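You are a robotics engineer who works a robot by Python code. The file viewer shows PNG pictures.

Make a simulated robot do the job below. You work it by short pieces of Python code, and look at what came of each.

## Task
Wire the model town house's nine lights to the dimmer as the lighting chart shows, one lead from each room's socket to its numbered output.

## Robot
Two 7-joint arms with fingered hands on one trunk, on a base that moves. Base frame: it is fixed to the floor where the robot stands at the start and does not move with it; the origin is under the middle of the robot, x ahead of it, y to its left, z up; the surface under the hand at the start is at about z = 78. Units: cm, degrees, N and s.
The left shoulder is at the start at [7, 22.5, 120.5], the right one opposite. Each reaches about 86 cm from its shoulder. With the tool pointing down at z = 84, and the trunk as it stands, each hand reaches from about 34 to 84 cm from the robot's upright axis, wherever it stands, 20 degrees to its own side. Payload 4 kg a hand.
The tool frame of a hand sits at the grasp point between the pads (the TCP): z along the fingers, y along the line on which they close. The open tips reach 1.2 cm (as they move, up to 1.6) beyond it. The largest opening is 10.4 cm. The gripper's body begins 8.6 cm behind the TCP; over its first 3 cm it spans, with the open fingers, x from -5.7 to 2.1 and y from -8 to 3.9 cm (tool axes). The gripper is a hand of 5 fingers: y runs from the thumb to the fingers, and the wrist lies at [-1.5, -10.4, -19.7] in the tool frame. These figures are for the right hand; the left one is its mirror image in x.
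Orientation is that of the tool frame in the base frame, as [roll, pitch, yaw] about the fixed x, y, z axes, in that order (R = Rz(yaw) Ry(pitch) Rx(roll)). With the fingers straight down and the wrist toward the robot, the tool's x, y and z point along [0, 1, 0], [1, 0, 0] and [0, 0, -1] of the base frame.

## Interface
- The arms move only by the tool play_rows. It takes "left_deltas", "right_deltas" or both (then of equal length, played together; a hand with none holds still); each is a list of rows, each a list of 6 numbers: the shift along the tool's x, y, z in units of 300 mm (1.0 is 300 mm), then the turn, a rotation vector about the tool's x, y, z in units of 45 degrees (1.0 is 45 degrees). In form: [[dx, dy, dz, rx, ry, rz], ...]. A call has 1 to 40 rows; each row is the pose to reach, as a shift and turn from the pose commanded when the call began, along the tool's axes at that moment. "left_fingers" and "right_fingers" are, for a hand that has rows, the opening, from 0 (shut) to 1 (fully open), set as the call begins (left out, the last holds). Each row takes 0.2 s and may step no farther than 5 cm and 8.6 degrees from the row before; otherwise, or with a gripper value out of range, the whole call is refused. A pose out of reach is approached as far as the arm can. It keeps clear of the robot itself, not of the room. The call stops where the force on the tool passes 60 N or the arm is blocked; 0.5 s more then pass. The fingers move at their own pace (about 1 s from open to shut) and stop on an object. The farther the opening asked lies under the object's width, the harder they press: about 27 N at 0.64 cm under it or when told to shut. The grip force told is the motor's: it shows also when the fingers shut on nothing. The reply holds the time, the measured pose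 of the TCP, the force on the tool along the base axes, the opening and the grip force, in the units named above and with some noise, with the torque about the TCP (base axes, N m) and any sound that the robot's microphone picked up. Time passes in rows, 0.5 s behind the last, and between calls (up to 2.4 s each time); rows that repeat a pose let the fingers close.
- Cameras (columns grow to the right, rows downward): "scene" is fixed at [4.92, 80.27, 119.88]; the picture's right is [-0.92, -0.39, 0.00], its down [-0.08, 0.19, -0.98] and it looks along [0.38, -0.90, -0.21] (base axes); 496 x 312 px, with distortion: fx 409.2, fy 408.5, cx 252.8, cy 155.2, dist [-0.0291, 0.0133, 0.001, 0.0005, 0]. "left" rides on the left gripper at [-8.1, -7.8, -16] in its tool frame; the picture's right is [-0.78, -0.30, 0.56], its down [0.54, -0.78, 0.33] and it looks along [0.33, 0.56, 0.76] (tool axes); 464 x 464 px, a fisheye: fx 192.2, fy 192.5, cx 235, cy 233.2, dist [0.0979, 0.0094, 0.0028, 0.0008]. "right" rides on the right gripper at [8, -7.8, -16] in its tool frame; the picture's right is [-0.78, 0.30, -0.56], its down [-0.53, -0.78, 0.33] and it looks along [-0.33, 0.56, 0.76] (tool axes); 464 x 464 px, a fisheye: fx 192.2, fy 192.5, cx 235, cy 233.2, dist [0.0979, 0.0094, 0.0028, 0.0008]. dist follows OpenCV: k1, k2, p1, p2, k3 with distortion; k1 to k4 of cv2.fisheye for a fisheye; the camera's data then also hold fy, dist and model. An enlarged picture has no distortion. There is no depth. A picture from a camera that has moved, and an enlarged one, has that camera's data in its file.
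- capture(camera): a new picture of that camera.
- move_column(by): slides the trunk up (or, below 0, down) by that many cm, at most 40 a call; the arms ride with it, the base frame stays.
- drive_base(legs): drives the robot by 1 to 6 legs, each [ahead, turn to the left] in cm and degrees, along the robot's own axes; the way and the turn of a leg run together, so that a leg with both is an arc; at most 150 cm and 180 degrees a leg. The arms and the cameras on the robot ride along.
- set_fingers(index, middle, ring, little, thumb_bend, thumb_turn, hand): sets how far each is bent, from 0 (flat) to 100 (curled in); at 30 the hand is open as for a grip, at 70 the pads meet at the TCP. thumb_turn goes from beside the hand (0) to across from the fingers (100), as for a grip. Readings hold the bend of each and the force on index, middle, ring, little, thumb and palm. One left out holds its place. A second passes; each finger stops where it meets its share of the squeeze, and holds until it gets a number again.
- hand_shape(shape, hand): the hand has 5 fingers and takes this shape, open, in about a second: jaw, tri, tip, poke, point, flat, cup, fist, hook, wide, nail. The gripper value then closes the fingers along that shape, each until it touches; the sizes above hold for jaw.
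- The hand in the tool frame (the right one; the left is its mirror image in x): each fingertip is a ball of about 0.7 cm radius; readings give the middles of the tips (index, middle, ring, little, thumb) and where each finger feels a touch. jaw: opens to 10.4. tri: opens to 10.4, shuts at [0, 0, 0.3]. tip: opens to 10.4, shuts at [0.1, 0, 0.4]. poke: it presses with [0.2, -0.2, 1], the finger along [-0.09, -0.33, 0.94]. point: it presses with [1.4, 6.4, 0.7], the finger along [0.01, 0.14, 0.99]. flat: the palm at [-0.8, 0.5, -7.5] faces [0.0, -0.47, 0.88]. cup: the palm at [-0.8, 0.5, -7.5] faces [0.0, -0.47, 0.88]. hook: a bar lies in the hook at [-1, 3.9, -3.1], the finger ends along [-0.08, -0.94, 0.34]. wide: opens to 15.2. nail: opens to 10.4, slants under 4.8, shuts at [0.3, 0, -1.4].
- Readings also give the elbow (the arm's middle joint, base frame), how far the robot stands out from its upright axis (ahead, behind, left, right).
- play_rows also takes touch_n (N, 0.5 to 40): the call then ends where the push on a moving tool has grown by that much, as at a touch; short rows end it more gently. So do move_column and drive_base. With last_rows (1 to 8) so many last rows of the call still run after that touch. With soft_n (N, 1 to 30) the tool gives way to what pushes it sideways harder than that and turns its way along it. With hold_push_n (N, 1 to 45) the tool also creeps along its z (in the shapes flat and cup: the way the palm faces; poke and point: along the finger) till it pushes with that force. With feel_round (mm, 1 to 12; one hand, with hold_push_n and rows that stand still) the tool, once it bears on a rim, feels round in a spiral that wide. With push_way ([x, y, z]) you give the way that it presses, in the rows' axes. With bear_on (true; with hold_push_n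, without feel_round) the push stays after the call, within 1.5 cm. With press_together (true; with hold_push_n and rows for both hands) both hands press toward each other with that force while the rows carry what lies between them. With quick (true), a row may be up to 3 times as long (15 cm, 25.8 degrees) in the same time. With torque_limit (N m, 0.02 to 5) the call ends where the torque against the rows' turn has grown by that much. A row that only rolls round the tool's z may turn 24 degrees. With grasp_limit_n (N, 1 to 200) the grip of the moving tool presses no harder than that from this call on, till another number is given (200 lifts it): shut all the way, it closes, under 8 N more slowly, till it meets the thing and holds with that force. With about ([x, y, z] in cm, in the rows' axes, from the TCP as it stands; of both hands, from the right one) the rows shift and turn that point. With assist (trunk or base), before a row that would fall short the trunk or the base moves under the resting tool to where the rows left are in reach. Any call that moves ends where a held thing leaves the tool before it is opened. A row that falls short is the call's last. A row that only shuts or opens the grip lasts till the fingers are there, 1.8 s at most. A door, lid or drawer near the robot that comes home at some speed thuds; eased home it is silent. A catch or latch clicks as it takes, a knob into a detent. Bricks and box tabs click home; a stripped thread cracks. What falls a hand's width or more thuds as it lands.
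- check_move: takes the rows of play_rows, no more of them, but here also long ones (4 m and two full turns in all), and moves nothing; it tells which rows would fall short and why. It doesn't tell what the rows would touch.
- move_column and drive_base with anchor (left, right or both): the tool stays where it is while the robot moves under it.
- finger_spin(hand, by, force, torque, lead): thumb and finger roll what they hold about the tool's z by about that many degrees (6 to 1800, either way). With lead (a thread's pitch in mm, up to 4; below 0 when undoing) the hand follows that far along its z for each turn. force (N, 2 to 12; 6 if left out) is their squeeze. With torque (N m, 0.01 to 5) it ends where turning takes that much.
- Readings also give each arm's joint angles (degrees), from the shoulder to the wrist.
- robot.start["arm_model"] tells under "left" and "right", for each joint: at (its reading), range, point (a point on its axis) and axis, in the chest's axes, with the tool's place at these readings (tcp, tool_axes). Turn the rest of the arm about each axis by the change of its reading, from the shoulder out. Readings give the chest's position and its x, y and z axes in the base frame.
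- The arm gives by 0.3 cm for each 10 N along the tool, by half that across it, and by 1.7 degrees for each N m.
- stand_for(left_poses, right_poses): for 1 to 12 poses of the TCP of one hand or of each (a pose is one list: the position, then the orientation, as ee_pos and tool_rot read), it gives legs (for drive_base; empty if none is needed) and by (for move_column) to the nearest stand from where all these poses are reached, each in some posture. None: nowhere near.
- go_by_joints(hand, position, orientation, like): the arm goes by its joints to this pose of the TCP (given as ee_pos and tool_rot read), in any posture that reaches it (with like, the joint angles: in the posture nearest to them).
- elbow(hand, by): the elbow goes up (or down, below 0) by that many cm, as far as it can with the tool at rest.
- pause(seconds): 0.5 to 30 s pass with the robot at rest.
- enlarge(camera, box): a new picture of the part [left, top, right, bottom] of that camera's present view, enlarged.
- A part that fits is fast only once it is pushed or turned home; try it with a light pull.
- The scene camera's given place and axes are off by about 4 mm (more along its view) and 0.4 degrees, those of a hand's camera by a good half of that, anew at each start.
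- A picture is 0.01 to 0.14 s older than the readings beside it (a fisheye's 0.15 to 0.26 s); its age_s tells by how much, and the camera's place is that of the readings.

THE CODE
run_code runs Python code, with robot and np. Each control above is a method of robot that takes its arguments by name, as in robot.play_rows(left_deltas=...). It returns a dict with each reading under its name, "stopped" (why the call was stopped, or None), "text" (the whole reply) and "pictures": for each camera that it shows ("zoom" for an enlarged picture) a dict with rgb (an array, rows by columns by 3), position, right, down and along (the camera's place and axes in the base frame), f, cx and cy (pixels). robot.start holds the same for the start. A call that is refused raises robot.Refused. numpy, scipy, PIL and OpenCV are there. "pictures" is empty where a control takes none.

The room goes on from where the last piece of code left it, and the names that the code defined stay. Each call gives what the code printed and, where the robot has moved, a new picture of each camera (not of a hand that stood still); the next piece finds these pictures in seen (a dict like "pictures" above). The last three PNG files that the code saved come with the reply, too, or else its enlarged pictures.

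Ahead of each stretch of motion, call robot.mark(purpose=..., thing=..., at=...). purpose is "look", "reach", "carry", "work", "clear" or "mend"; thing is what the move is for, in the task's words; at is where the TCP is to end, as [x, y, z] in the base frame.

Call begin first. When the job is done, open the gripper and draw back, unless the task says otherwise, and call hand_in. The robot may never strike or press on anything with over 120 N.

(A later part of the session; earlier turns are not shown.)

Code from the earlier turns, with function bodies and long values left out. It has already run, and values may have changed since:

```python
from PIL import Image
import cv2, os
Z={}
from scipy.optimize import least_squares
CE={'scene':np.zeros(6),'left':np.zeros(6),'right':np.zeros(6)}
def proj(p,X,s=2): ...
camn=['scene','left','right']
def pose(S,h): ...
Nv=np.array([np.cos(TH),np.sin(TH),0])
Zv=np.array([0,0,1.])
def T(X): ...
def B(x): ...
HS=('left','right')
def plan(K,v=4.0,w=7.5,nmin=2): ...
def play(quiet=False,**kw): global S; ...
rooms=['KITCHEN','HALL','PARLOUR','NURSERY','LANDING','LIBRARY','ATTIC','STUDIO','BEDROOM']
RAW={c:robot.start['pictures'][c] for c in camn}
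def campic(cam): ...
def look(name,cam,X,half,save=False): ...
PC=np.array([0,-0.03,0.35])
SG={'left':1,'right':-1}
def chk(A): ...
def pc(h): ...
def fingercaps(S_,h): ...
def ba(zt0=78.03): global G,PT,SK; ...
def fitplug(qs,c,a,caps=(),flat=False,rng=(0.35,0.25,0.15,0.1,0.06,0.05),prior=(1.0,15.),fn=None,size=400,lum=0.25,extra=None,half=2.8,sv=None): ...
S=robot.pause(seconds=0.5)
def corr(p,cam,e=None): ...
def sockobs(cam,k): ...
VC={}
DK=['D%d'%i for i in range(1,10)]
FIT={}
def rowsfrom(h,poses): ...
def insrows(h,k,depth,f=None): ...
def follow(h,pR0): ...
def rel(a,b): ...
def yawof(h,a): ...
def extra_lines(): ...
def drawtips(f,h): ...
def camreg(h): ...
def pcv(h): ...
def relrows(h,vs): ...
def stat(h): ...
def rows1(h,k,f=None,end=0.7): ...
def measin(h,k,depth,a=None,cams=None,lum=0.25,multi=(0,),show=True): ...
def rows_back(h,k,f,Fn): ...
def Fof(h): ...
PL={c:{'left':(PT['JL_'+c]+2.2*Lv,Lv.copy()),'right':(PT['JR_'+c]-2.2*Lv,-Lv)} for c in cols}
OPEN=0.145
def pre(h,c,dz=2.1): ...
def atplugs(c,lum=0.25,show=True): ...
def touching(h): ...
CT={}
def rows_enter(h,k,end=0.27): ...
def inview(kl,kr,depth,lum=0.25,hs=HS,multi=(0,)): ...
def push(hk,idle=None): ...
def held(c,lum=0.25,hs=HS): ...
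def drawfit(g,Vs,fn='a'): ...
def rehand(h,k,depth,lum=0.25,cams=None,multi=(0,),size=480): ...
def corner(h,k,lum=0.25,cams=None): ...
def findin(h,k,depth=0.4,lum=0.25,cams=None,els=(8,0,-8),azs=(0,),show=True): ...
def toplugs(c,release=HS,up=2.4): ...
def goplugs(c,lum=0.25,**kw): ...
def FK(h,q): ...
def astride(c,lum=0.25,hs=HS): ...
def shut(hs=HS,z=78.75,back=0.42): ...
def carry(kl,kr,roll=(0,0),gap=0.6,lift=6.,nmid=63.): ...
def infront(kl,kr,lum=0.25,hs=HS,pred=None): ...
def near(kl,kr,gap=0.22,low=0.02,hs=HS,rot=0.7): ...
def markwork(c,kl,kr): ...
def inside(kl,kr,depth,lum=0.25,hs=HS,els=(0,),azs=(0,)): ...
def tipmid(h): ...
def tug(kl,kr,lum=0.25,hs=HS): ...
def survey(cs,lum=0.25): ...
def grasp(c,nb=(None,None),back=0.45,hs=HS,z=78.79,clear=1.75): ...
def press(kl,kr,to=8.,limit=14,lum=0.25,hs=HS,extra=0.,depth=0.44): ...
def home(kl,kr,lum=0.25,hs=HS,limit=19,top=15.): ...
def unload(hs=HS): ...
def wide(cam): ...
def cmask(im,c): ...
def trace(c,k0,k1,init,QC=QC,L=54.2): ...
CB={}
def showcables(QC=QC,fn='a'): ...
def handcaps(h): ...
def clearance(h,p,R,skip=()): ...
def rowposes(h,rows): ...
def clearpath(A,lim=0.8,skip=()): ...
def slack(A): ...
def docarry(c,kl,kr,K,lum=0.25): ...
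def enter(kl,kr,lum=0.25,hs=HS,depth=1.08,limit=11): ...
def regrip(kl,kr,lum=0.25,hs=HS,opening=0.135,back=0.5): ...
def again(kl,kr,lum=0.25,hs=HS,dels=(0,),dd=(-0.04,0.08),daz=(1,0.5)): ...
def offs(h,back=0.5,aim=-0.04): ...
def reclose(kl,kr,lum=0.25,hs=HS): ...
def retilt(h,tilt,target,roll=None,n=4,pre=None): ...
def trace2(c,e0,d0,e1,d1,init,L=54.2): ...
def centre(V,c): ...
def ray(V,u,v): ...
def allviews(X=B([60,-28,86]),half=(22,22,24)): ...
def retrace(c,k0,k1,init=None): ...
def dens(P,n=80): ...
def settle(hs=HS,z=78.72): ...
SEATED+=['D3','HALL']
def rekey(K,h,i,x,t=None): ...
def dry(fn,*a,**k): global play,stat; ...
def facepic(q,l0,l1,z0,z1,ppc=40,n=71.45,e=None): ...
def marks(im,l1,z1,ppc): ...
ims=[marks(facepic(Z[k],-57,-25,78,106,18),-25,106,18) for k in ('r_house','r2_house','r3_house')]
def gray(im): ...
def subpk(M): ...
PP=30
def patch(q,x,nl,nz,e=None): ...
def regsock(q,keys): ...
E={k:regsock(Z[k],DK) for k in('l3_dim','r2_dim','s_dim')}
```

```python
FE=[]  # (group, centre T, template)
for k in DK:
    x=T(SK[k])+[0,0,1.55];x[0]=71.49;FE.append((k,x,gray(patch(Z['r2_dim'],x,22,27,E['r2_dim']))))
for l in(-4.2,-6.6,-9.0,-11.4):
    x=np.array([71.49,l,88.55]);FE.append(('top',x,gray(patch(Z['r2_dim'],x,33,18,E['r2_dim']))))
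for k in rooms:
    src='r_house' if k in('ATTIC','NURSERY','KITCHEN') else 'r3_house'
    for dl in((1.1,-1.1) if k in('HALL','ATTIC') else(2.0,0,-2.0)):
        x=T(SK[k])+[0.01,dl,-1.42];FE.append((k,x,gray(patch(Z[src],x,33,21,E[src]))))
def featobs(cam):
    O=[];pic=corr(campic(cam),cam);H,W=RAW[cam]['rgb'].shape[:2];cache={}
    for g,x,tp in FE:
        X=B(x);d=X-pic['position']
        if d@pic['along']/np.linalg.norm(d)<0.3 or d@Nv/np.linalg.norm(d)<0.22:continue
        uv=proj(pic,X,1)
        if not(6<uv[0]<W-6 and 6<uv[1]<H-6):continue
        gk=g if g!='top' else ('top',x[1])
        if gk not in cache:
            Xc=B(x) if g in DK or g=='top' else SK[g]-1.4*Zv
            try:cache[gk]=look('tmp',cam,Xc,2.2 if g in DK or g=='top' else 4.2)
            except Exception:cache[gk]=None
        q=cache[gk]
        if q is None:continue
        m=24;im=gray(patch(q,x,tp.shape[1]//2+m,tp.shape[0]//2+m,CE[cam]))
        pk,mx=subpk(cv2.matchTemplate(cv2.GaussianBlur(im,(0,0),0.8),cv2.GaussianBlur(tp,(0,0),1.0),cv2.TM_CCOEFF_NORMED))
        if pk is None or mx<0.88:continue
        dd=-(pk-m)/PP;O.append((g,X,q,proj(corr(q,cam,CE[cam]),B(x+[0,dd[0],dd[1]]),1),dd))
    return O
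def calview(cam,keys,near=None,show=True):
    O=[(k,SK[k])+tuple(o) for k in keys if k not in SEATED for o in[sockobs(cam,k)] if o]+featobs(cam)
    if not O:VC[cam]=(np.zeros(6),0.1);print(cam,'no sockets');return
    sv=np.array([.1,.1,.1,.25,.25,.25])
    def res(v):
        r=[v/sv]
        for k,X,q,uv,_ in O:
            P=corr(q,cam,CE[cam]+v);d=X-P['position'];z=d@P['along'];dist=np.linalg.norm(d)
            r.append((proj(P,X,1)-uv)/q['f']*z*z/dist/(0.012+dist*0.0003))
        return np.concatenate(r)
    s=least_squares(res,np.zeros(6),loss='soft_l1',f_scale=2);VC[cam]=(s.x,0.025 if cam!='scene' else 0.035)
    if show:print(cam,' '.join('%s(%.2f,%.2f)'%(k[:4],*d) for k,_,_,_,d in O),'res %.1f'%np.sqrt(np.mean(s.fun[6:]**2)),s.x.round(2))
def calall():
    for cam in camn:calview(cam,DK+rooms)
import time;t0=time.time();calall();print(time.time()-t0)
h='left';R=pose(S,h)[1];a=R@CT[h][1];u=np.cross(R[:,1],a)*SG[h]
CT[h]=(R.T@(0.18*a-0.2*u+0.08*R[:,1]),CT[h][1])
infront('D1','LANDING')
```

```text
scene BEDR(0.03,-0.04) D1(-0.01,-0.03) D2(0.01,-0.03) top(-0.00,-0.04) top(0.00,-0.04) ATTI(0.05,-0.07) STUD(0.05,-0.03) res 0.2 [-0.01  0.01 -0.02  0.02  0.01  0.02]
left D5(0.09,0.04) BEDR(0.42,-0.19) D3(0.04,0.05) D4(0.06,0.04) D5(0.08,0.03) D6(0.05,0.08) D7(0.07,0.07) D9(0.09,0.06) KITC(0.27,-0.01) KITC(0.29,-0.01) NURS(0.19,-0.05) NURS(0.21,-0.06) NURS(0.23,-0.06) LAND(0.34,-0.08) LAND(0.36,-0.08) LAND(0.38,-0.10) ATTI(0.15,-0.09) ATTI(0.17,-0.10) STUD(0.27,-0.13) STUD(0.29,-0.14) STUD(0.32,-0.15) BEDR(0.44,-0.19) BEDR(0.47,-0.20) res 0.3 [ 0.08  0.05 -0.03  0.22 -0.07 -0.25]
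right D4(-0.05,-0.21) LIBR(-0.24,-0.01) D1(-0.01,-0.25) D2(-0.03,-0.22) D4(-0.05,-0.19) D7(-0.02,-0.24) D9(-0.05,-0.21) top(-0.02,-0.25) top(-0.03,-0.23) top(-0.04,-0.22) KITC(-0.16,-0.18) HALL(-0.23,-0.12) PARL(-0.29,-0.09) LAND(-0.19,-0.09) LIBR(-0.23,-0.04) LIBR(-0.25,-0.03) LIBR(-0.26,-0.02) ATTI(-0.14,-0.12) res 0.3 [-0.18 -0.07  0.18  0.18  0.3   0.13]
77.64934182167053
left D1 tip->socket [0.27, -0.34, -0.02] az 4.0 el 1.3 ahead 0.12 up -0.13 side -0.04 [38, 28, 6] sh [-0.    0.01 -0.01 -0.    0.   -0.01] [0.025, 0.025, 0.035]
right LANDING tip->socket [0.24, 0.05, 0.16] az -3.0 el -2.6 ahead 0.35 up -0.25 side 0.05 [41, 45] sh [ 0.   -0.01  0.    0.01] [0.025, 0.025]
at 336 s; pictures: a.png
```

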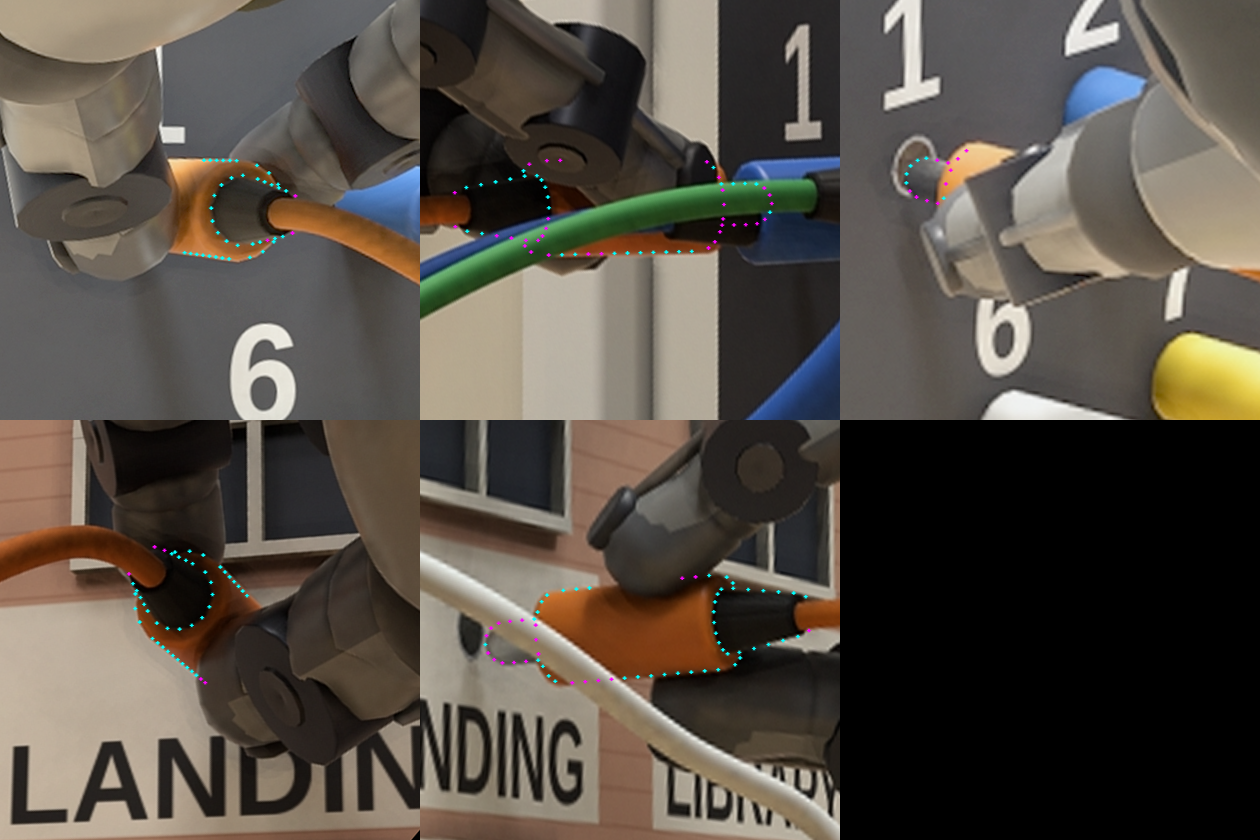

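```python
_calall=calall;CALT=[S['t']]
def calall():
    if CALT[0]==S['t']:return
    _calall();CALT[0]=S['t']
h='left';f0=FIT[h];caps=fingercaps(S,'left')+fingercaps(S,'right');qs=f0['qs'];ims=[]
for az in(-3,1,5):
    a=B([1,np.tan(np.radians(az)),0.02]);a/=np.linalg.norm(a);c=f0['c']-f0['a']*1.15+a*1.15
    f=fitplug(qs,c,a,caps=caps,rng=(0.15,0.1,0.08,0.06,0.05),size=600,half=2.0,lum=0.25,prior=(0.6,6.));a=T(f['a'])
    print(az,T(SK['D1']-f['c']-2.15*f['a']).round(2),'az %.1f el %.1f'%(np.degrees(np.arctan2(a[1],a[0])),np.degrees(np.arcsin(a[2]))),f['n']);ims.append(np.hstack(f['ims']))
Image.fromarray(np.vstack([ims[0],ims[2]])).save('a.png')
R=pose(S,h)[1];z=T(R[:,2]);y=T(R[:,1]);print('hand yaw from y axis',np.degrees(np.arctan2(y[0],-y[1])),T(pcv(h)-SK['D1']))
```

```text
-3 [ 0.23 -0.08 -0.01] az -0.1 el 1.2 [42, 26, 3]
1 [ 0.23 -0.21 -0.02] az 2.0 el 1.4 [38, 27, 6]
5 [ 0.28 -0.41 -0.04] az 5.2 el 1.6 [36, 29, 6]
hand yaw from y axis 2.775667596805694 [-2.53  0.17  0.1 ]
at 336 s; pictures: a.png
```

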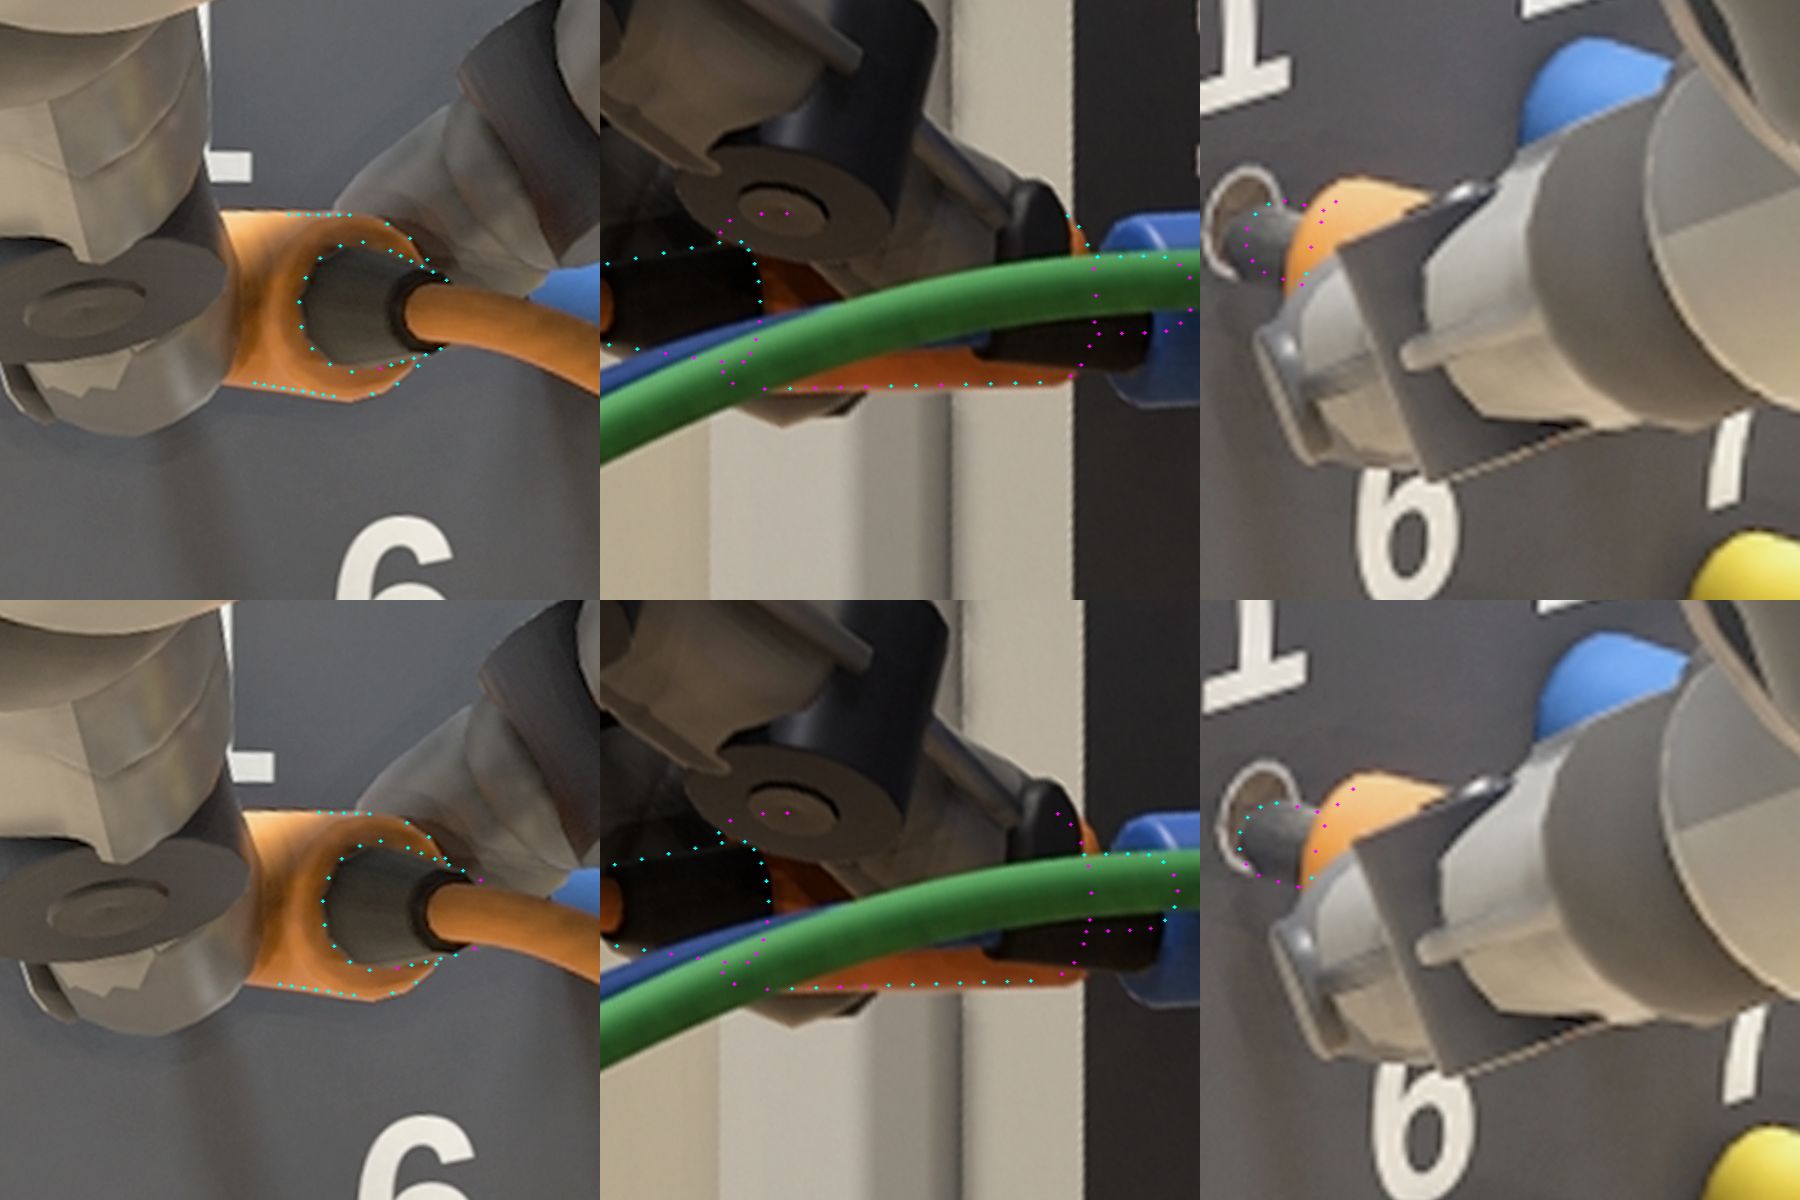

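```python
h='left';R=pose(S,h)[1];a=B([1,np.tan(np.radians(2.5)),0.022]);a/=np.linalg.norm(a);c=SK['D1']-B([0.21,-0.24,-0.01])-2.15*a;CT[h]=(R.T@(c-pcv(h)),R.T@a)
play(quiet=True,left_deltas=relrows('left',[[0.05,-0.2,0],[0.25,-0.22,-0.01]]),right_deltas=relrows('right',[[0.08,0.04,0.12],[0.28,0.04,0.13]]))
for h in HS:stat(h)
infront('D1','LANDING')
```

```text
None pc [69.26 -4.72 85.42] F [ 0.05 -0.3  -0.1 ] [3.9, 3.7] [[-0.08, 0.57, 0.49], [-0.05, -0.44, 0.43]] [[-0.1, 1.03, 0.34], [-0.04, -1.07, 0.31]] []
None pc [ 68.98 -41.04  90.01] F [-0.28  0.46  0.4 ] [3.6, 3.5] [[0.08, 0.62, 0.44], [0.21, -0.58, 0.47]] [[0.08, 1.11, 0.49], [0.03, -1.2, 0.26]] []
left D1 tip->socket [-0.06, 0.21, -0.06] az -0.9 el 1.1 ahead 0.21 up -0.18 side 0.10 [40, 28, 3] sh [-0.   -0.   -0.01  0.    0.   -0.  ] [0.025, 0.025, 0.035]
right LANDING tip->socket [-0.06, -0.07, -0.03] az -1.7 el -1.9 ahead 0.35 up -0.26 side 0.06 [41, 48] sh [-0.   -0.01  0.    0.01] [0.025, 0.025]
at 337 s; pictures: scene, a.png
```

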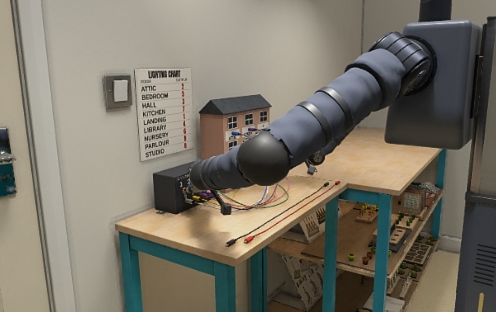

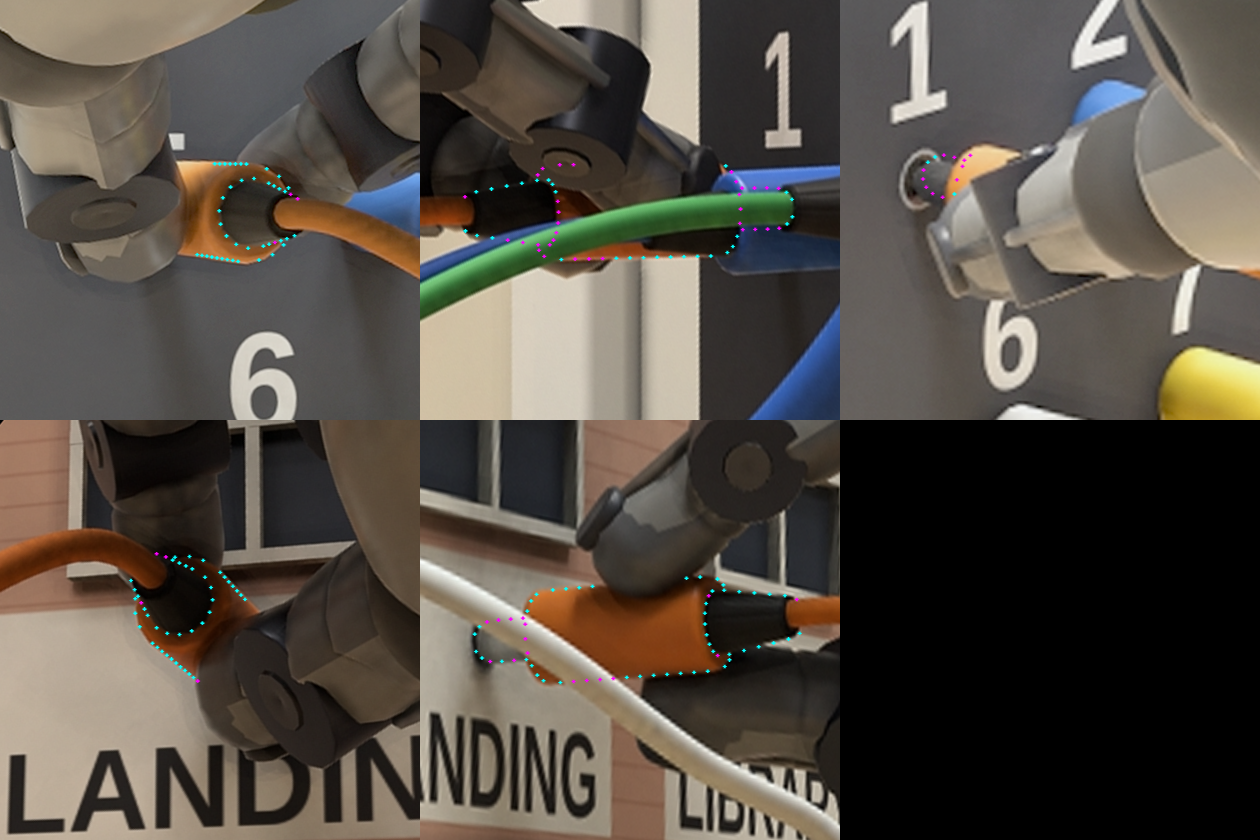

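```python
def goin(cors,ns=(0.1,0.28,0.52,0.78,1.02),limit=11):
    kw={}
    for h,cor in cors.items():
        R=pose(S,h)[1];yv=T(R[:,1]);uv=T(np.cross(R[:,1],Nv)*SG[h]);cor=np.array(cor,float)
        kw[h+'_deltas']=relrows(h,[cor*[w/ns[-1],1,1]+[w,0,0]-(yv*0.08+uv*0.04)*max(0,w-0.25) for w in ns])
    play(quiet=True,**kw,grasp_limit_n=limit)
    for h in cors:stat(h)
goin({'left':[0,0.05,-0.05],'right':[0,-0.04,-0.03]})
inside('D1','LANDING',(0.33,0.45),els=(0,))
```

```text
None pc [69.82 -4.54 85.47] F [-6.3  -1.15  0.7 ] [12.0, 11.2] [[-0.1, 0.63, 0.47], [-0.06, -0.62, 0.34]] [[-0.08, 0.97, 0.47], [-0.03, -1.09, 0.27]] []
None pc [ 69.43 -41.14  90.06] F [-6.84  0.28  0.7 ] [11.6, 10.9] [[0.1, 0.52, 0.42], [0.23, -0.62, 0.3]] [[0.04, 1.02, 0.44], [0.09, -1.05, 0.27]] []
left D1 depth 0.24 az -0.7 el 0.6 ahead -0.20 up -0.14 side -0.09 [44, 23, 4] [71, 60]
right LANDING depth 0.42 az -1.9 el -0.5 ahead 0.16 up -0.28 side -0.00 [37, 40] [77, 77]
at 338 s; pictures: scene, right, left, a.png
```

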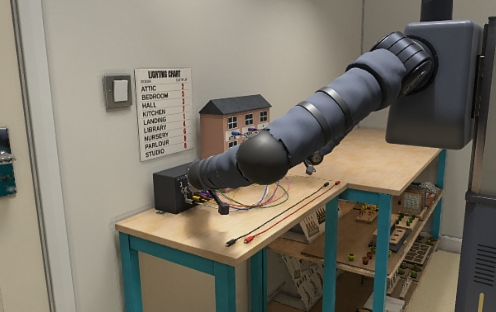

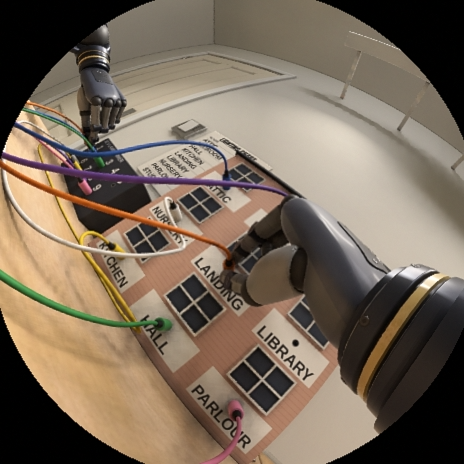

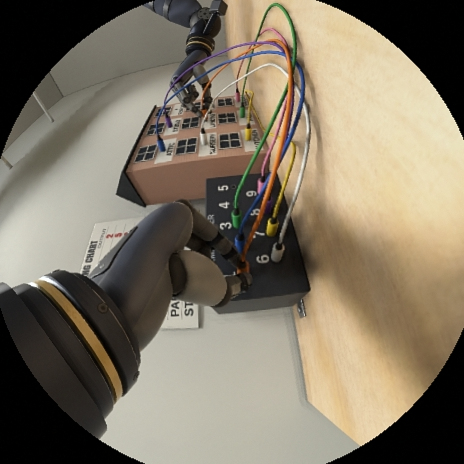

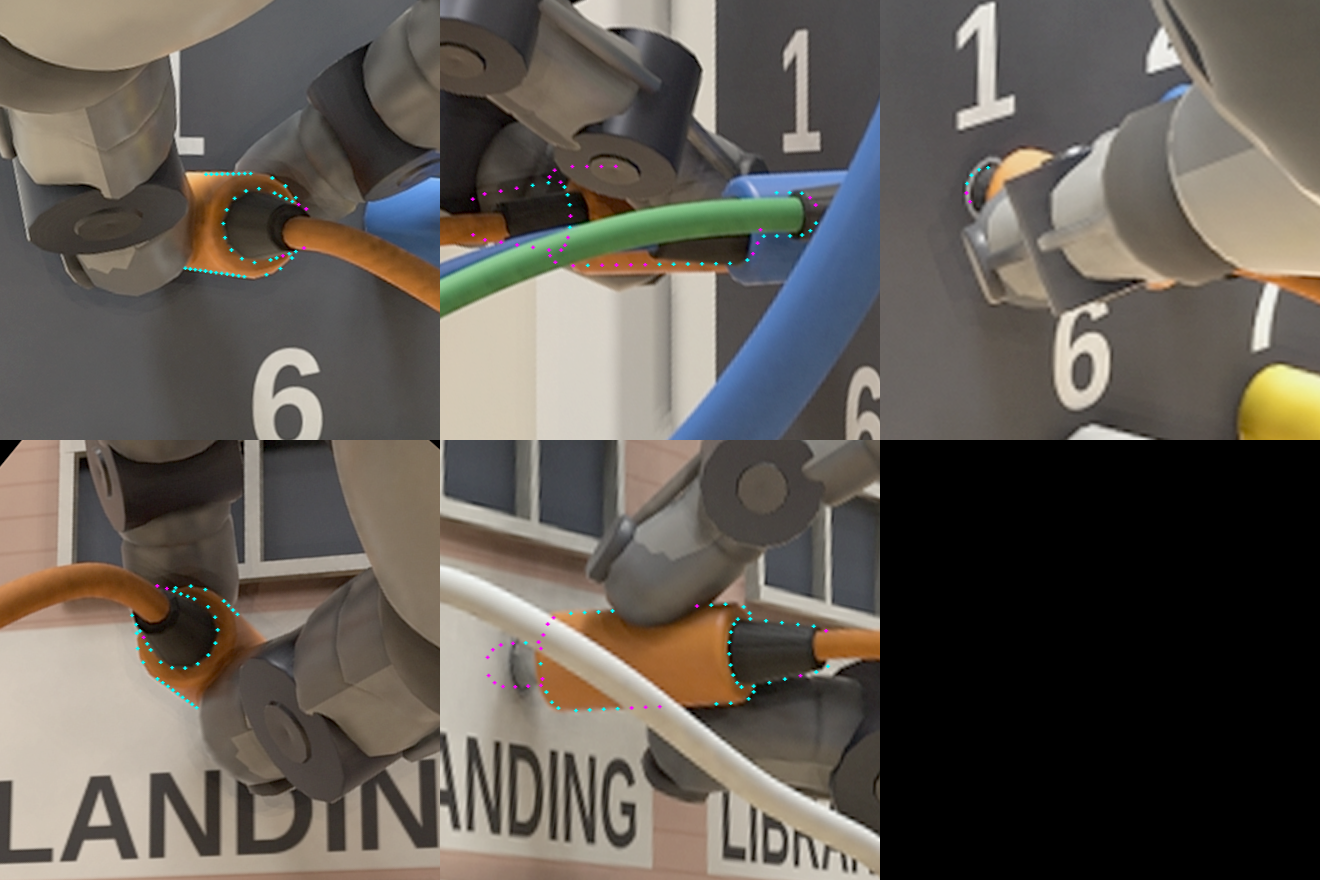

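```python
play(quiet=True,left_deltas=relrows('left',[[0.12,-0.02,0],[0.26,-0.03,0],[0.26,-0.03,0]]),right_deltas=relrows('right',[[0.1,0,-0.02],[0.22,0,-0.03],[0.22,0,-0.03]]),grasp_limit_n=12.5)
for h in HS:stat(h)
inside('D1','LANDING',(0.47,0.55),els=(1,))
```

```text
None pc [69.98 -4.59 85.35] F [-9.21  1.1   0.2 ] [13.1, 13.7] [[-0.49, 0.59, 0.41], [-0.17, -0.53, 0.27]] [[-0.42, 0.97, 0.38], [-0.08, -0.96, 0.3]] []
None pc [ 69.62 -41.17  89.97] F [-9.42 -0.66  0.4 ] [13.5, 13.1] [[0.22, 0.5, 0.37], [0.22, -0.66, 0.27]] [[0.14, 0.91, 0.43], [0.12, -1.14, 0.19]] []
left D1 depth 0.64 az 3.3 el 2.1 ahead -0.01 up -0.29 side 0.02 [40, 6, 2] [48, 48]
right LANDING depth 0.50 az -2.7 el 0.6 ahead 0.09 up -0.31 side -0.01 [40, 42] [82, 82]
at 339 s; pictures: scene, a.png
```

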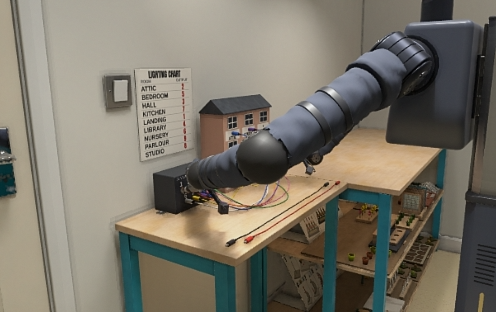

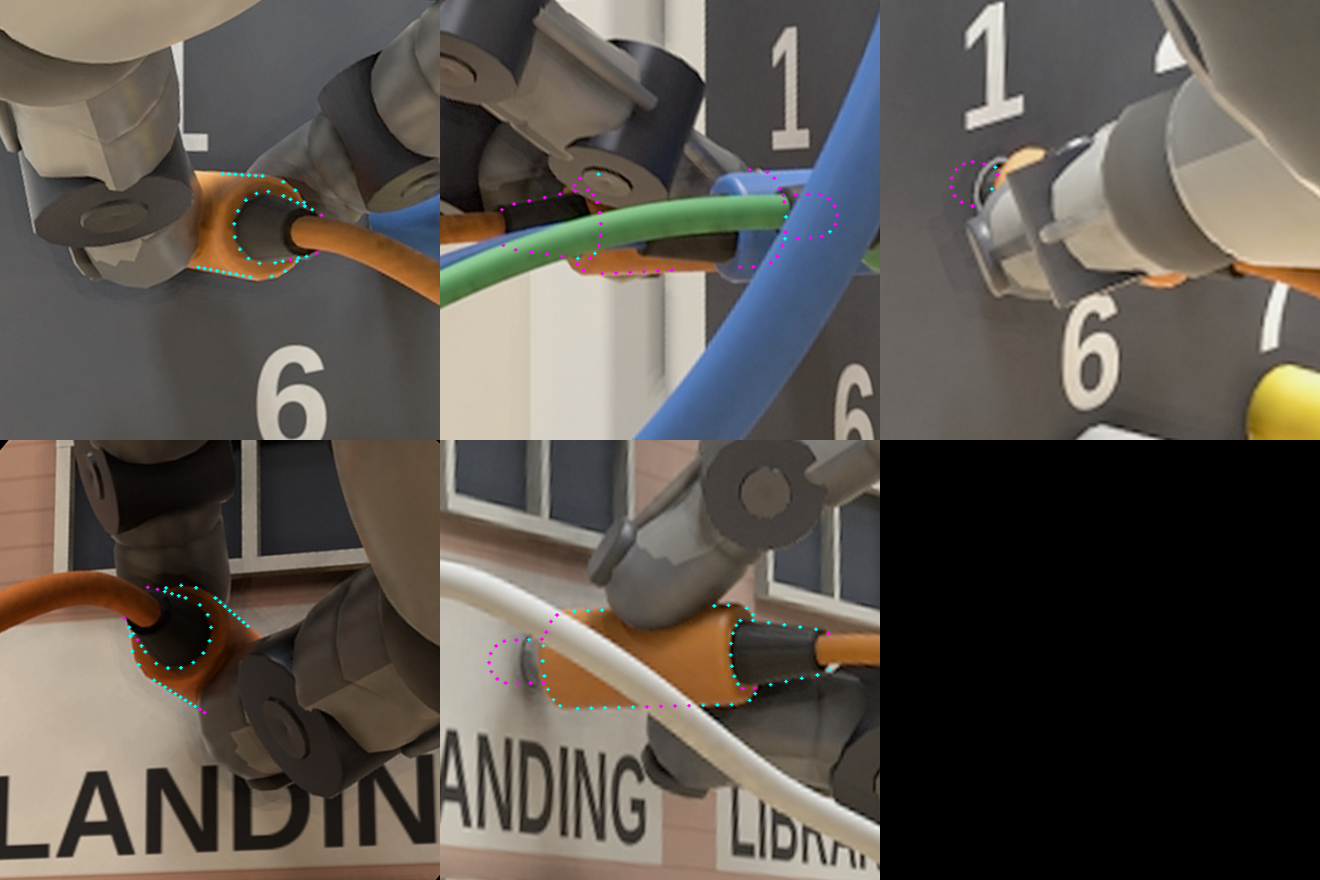

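```python
play(quiet=True,left_deltas=relrows('left',[[0.1,0.02,0.0],[0.25,0.04,0.01],[0.42,0.05,0.02],[0.42,0.05,0.02]]),right_deltas=relrows('right',[[0.1,-0.01,0],[0.25,-0.02,0],[0.42,-0.03,0],[0.42,-0.03,0]]),grasp_limit_n=14)
for h in HS:stat(h)
inside('D1','LANDING',(0.52,0.98),els=(1,))
```

```text
None pc [70.42 -4.61 85.57] F [-8.12  0.07 -0.3 ] [15.0, 15.2] [[-0.2, 0.59, 0.44], [-0.22, -0.61, 0.28]] [[-0.15, 0.97, 0.4], [-0.08, -0.96, 0.3]] ['heard: snap, snap']
None pc [ 70.05 -41.2   89.94] F [-10.8   -0.28   1.5 ] [14.6, 14.5] [[0.11, 0.54, 0.44], [0.21, -0.61, 0.29]] [[0.13, 0.89, 0.46], [0.12, -1.14, 0.19]] ['heard: snap, snap']
left D1 depth 0.90 az 2.5 el -0.9 ahead -0.07 up -0.22 side -0.04 [41, 8, 0] [47, 49]
right LANDING depth 0.92 az -1.5 el -0.7 ahead 0.09 up -0.26 side -0.00 [41, 40] [60, 81]
at 340 s; pictures: scene, right, left, a.png
```

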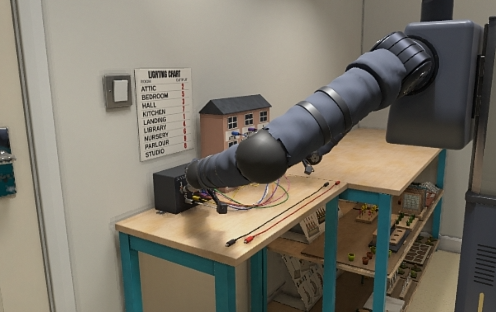

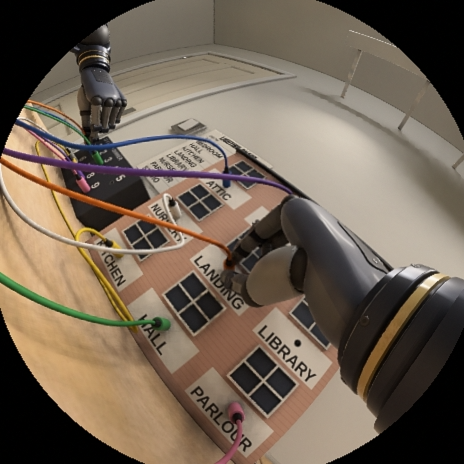

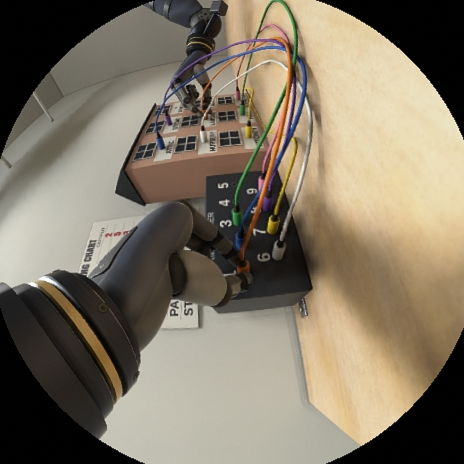

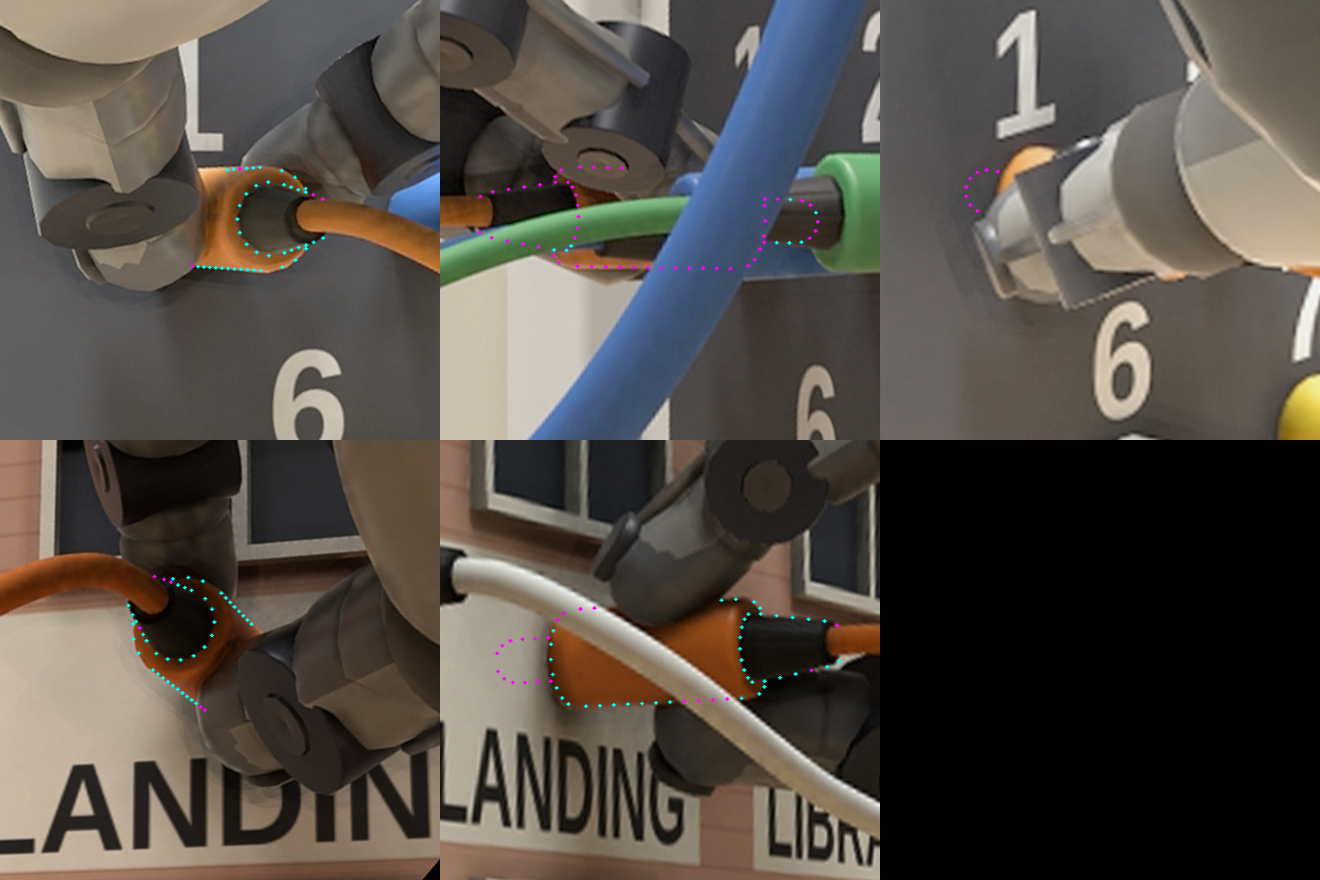

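```python
SEATED+=['D1','LANDING']
CB['orange']=dens([[68,-4.64,85.2],[64,-6,84],[60,-10.5,81.5],[56,-17,79.5],[53.8,-25,79],[54,-32,80.5],[57,-37,84.5],[61,-39.8,88],[65,-40.8,89.6],[68,-40.9,89.8]])
allviews(B([58,-28,85]));showcables()
TILT=62.
K=toplugs('black')
cl,cr=T(pc('left')),T(pc('right'))
rekey(K,'left',0,cl+[-0.75,0,0.05]);rekey(K,'left',1,cl+[-3.5,0.5,2.3])
rekey(K,'right',0,cr+[-0.9,-0.1,0.03]);rekey(K,'right',1,cr+[-3.3,-2.6,0.9]);rekey(K,'right',2,[56,-50.5,87.5])
for h in HS:
    e=T(K[h][-1][1]+K[h][-1][2]@PC);rekey(K,h,3,e+[-0.35,0,0])
    for k in K[h]:print(h,k[0],T(k[1]+k[2]@PC).round(1))
A=plan(K,v=4.0,w=8.3);chk(A);clearpath(A,0.8,skip=('D1','LANDING'))
for h,k in zip(HS,('D1','LANDING')):
  for j,(p,R) in enumerate(rowposes(h,A[h+'_deltas'])[:9]):
    c=clearance(h,p,R);print(h,j+1,T(p+R@PC).round(1),{n:round(float(v[0]),2) for n,v in c.items() if v[0]<0.8})
```

```text
left 0.1 [69.7 -4.6 85.6]
left 0.27 [66.9 -4.1 87.9]
left 0.62 [54.1  1.8 86.2]
left 1 [45.3  6.1 80.9]
right 0.1 [ 69.1 -41.3  90. ]
right 0.27 [ 66.7 -43.8  90.8]
right 0.62 [ 56.  -50.5  87.5]
right 1 [ 45.3 -51.5  80.9]
24 rows; every row is in reach
left {'blue': (0.7, 'part', 1, 'row', 2), 'D2': (0.2, 'part', 1, 'row', 1)}
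right {'purple': (0.3, 'part', 15, 'row', 1), 'orange': (0.7, 'part', 3, 'row', 3)}
left 1 [70.2 -4.6 85.5] {'D2': 0.2, 'D1': -0.13}
left 2 [69.8 -4.6 85.6] {'blue': 0.72, 'D2': 0.21, 'D1': -0.12}
left 3 [69.4 -4.6 85.8] {'D2': 0.43, 'D1': -0.03}
left 4 [68.9 -4.5 86.3] {'orange': 0.77, 'D1': 0.27}
left 5 [68.1 -4.3 87. ] {}
left 6 [67.3 -4.2 87.6] {}
left 7 [66.4 -4.  88.1] {}
left 8 [65.2 -3.6 88.3] {}
left 9 [63.7 -3.  88.4] {}
right 1 [ 69.8 -41.2  89.9] {'purple': 0.3, 'LANDING': -0.05}
right 2 [ 69.3 -41.2  89.9] {'purple': 0.33, 'orange': 0.74, 'LANDING': -0.05}
right 3 [ 68.9 -41.5  90.1] {'purple': 0.32, 'orange': 0.65, 'LANDING': -0.0}
right 4 [ 68.4 -42.1  90.3] {'purple': 0.4, 'orange': 0.74, 'LANDING': 0.29}
right 5 [ 67.8 -42.8  90.6] {'purple': 0.56}
right 6 [ 67.1 -43.5  90.8] {'purple': 0.69}
right 7 [ 66.3 -44.1  90.9] {}
right 8 [ 65.2 -44.8  90.8] {}
right 9 [ 64.  -45.6  90.5] {}
at 340 s; pictures: scene, a.png
```

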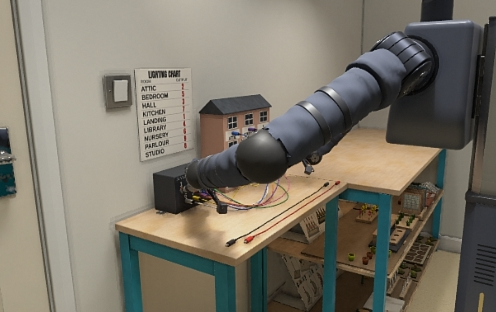

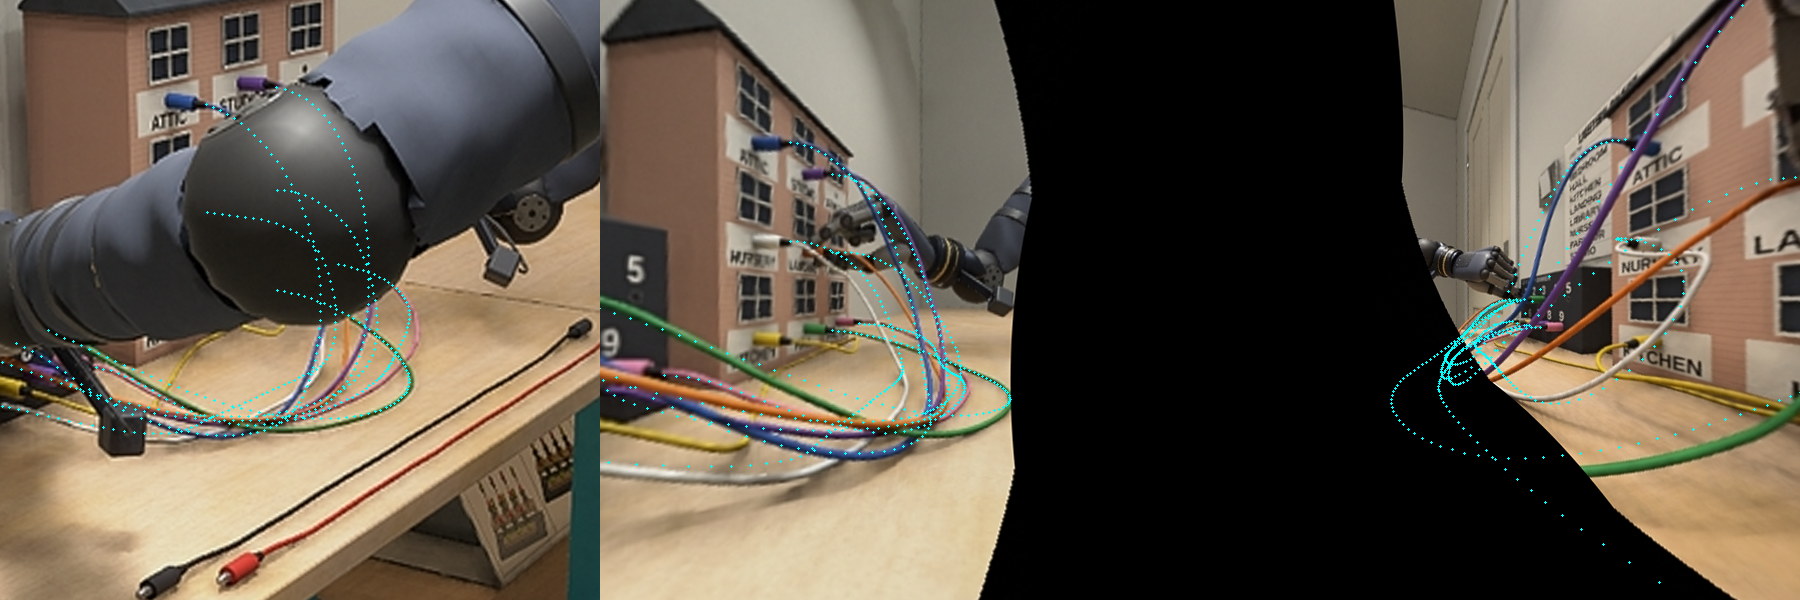

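```python
robot.mark(purpose='reach',thing='black lead: both plugs',at=K['right'][-1][1].tolist())
play(quiet=True,**A,left_fingers=OPEN,right_fingers=OPEN)
for h in HS:stat(h);print(S[h+'_joint angles'])
atplugs('black',lum=0.6)
```

```text
None pc [45.98  5.9  80.96] F [ 0.25  0.35 -0.4 ] [0.0, 0.0] [] [[-0.1, 1.4, 0.43], [-0.01, -1.49, 0.34]] []
[18.3, 41.5, -63.5, 115.6, -29.6, -112.3, 32.2]
None pc [ 45.98 -51.32  80.98] F [ 1.25 -0.81 -0.1 ] [0.0, 0.0] [] [[0.04, 1.52, 0.32], [0.02, -1.47, 0.3]] []
[77.8, 15.4, -134.5, 108.3, 32.9, -115.5, 87.6]
left c [45.75  6.67 78.62] az 91.2 el 0.0 sd [0.03 0.05 0.01 0.41 0.22] [55, 43] 0.29
   sh [-0.02 -0.01 -0.02 -0.05] moved [0.06 0.16 0.01] vc 0.025
right c [ 45.69 -52.08  78.61] az -90.9 el 0.1 sd [0.04 0.13 0.01 0.48 0.22] [52, 0] 0.27
   sh [ 0.   -0.03  0.    0.  ] moved [ 0.05 -0.13  0.  ] vc 0.025
at 345 s; pictures: scene, right, left, a.png
```

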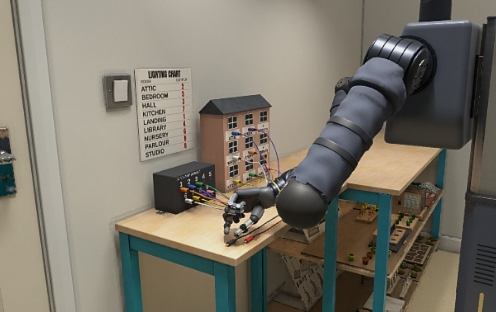

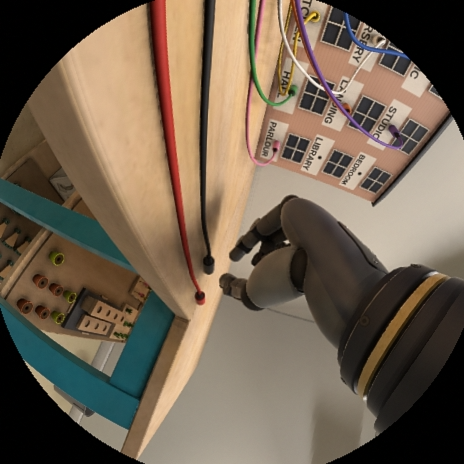

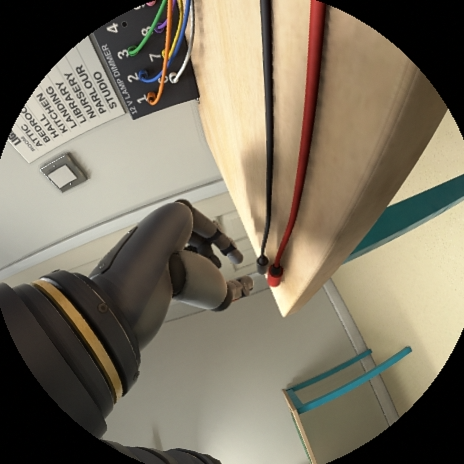

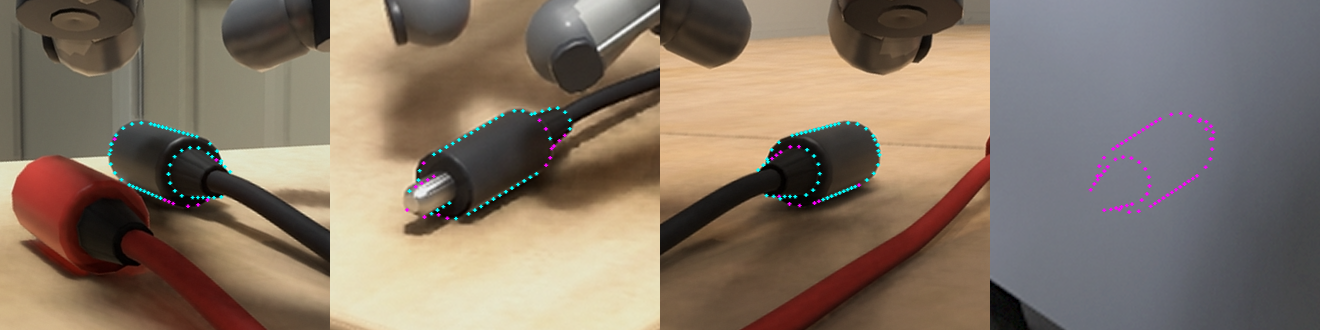

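```python
A=dry(grasp,'black',('red',None),z=78.76,clear=1.9)
def plugclear(h,p,R,c):
    X,a=PL[c][h];P=X+np.outer(np.linspace(-1.15,1.15,8),a);Q=(P-p)@R;best=(9,0)
    for i,(a_,b_,r) in enumerate(handcaps(h)):
        t=np.clip((Q-a_)@(b_-a_)/((b_-a_)@(b_-a_)),0,1);best=min(best,(round(float(np.linalg.norm(Q-a_-t[:,None]*(b_-a_),axis=1).min()-r-0.58),2),i))
    return best
for h in HS:
    p,R=rowposes(h,A[h+'_deltas'])[-1];print(h,T(p+R@PC).round(2),'cam',T(p+R@np.array([8*(1 if h=='right' else -1),-7.8,-16])).round(1),[plugclear(h,p,R,'red') for p,R in rowposes(h,A[h+'_deltas'])])
    R=pose(S,h)[1];print('tilt now',np.degrees(np.arccos(-R[2,2])),'y',T(R[:,1]).round(3))
```

```text
left D 2.80 y0 0.10 y1 0.60
5 rows; every row is in reach
left [46.46  6.03 78.81] cam [ 39.1 -12.3  79.4] [(1.47, 4), (0.64, 4), (0.34, 4), (0.28, 4), (0.32, 4)]
tilt now 62.00296953651862 y [ 1.    0.01 -0.01]
right [ 45.83 -51.6   78.74] cam [ 38.4 -33.3  79.4] [(2.55, 3), (2.14, 3), (2.04, 3), (2.01, 3), (2.0, 3)]
tilt now 62.00375828968409 y [ 1.   -0.    0.01]
at 345 s; pictures: scene, 8906_zoom.png, 8907_zoom.png
```

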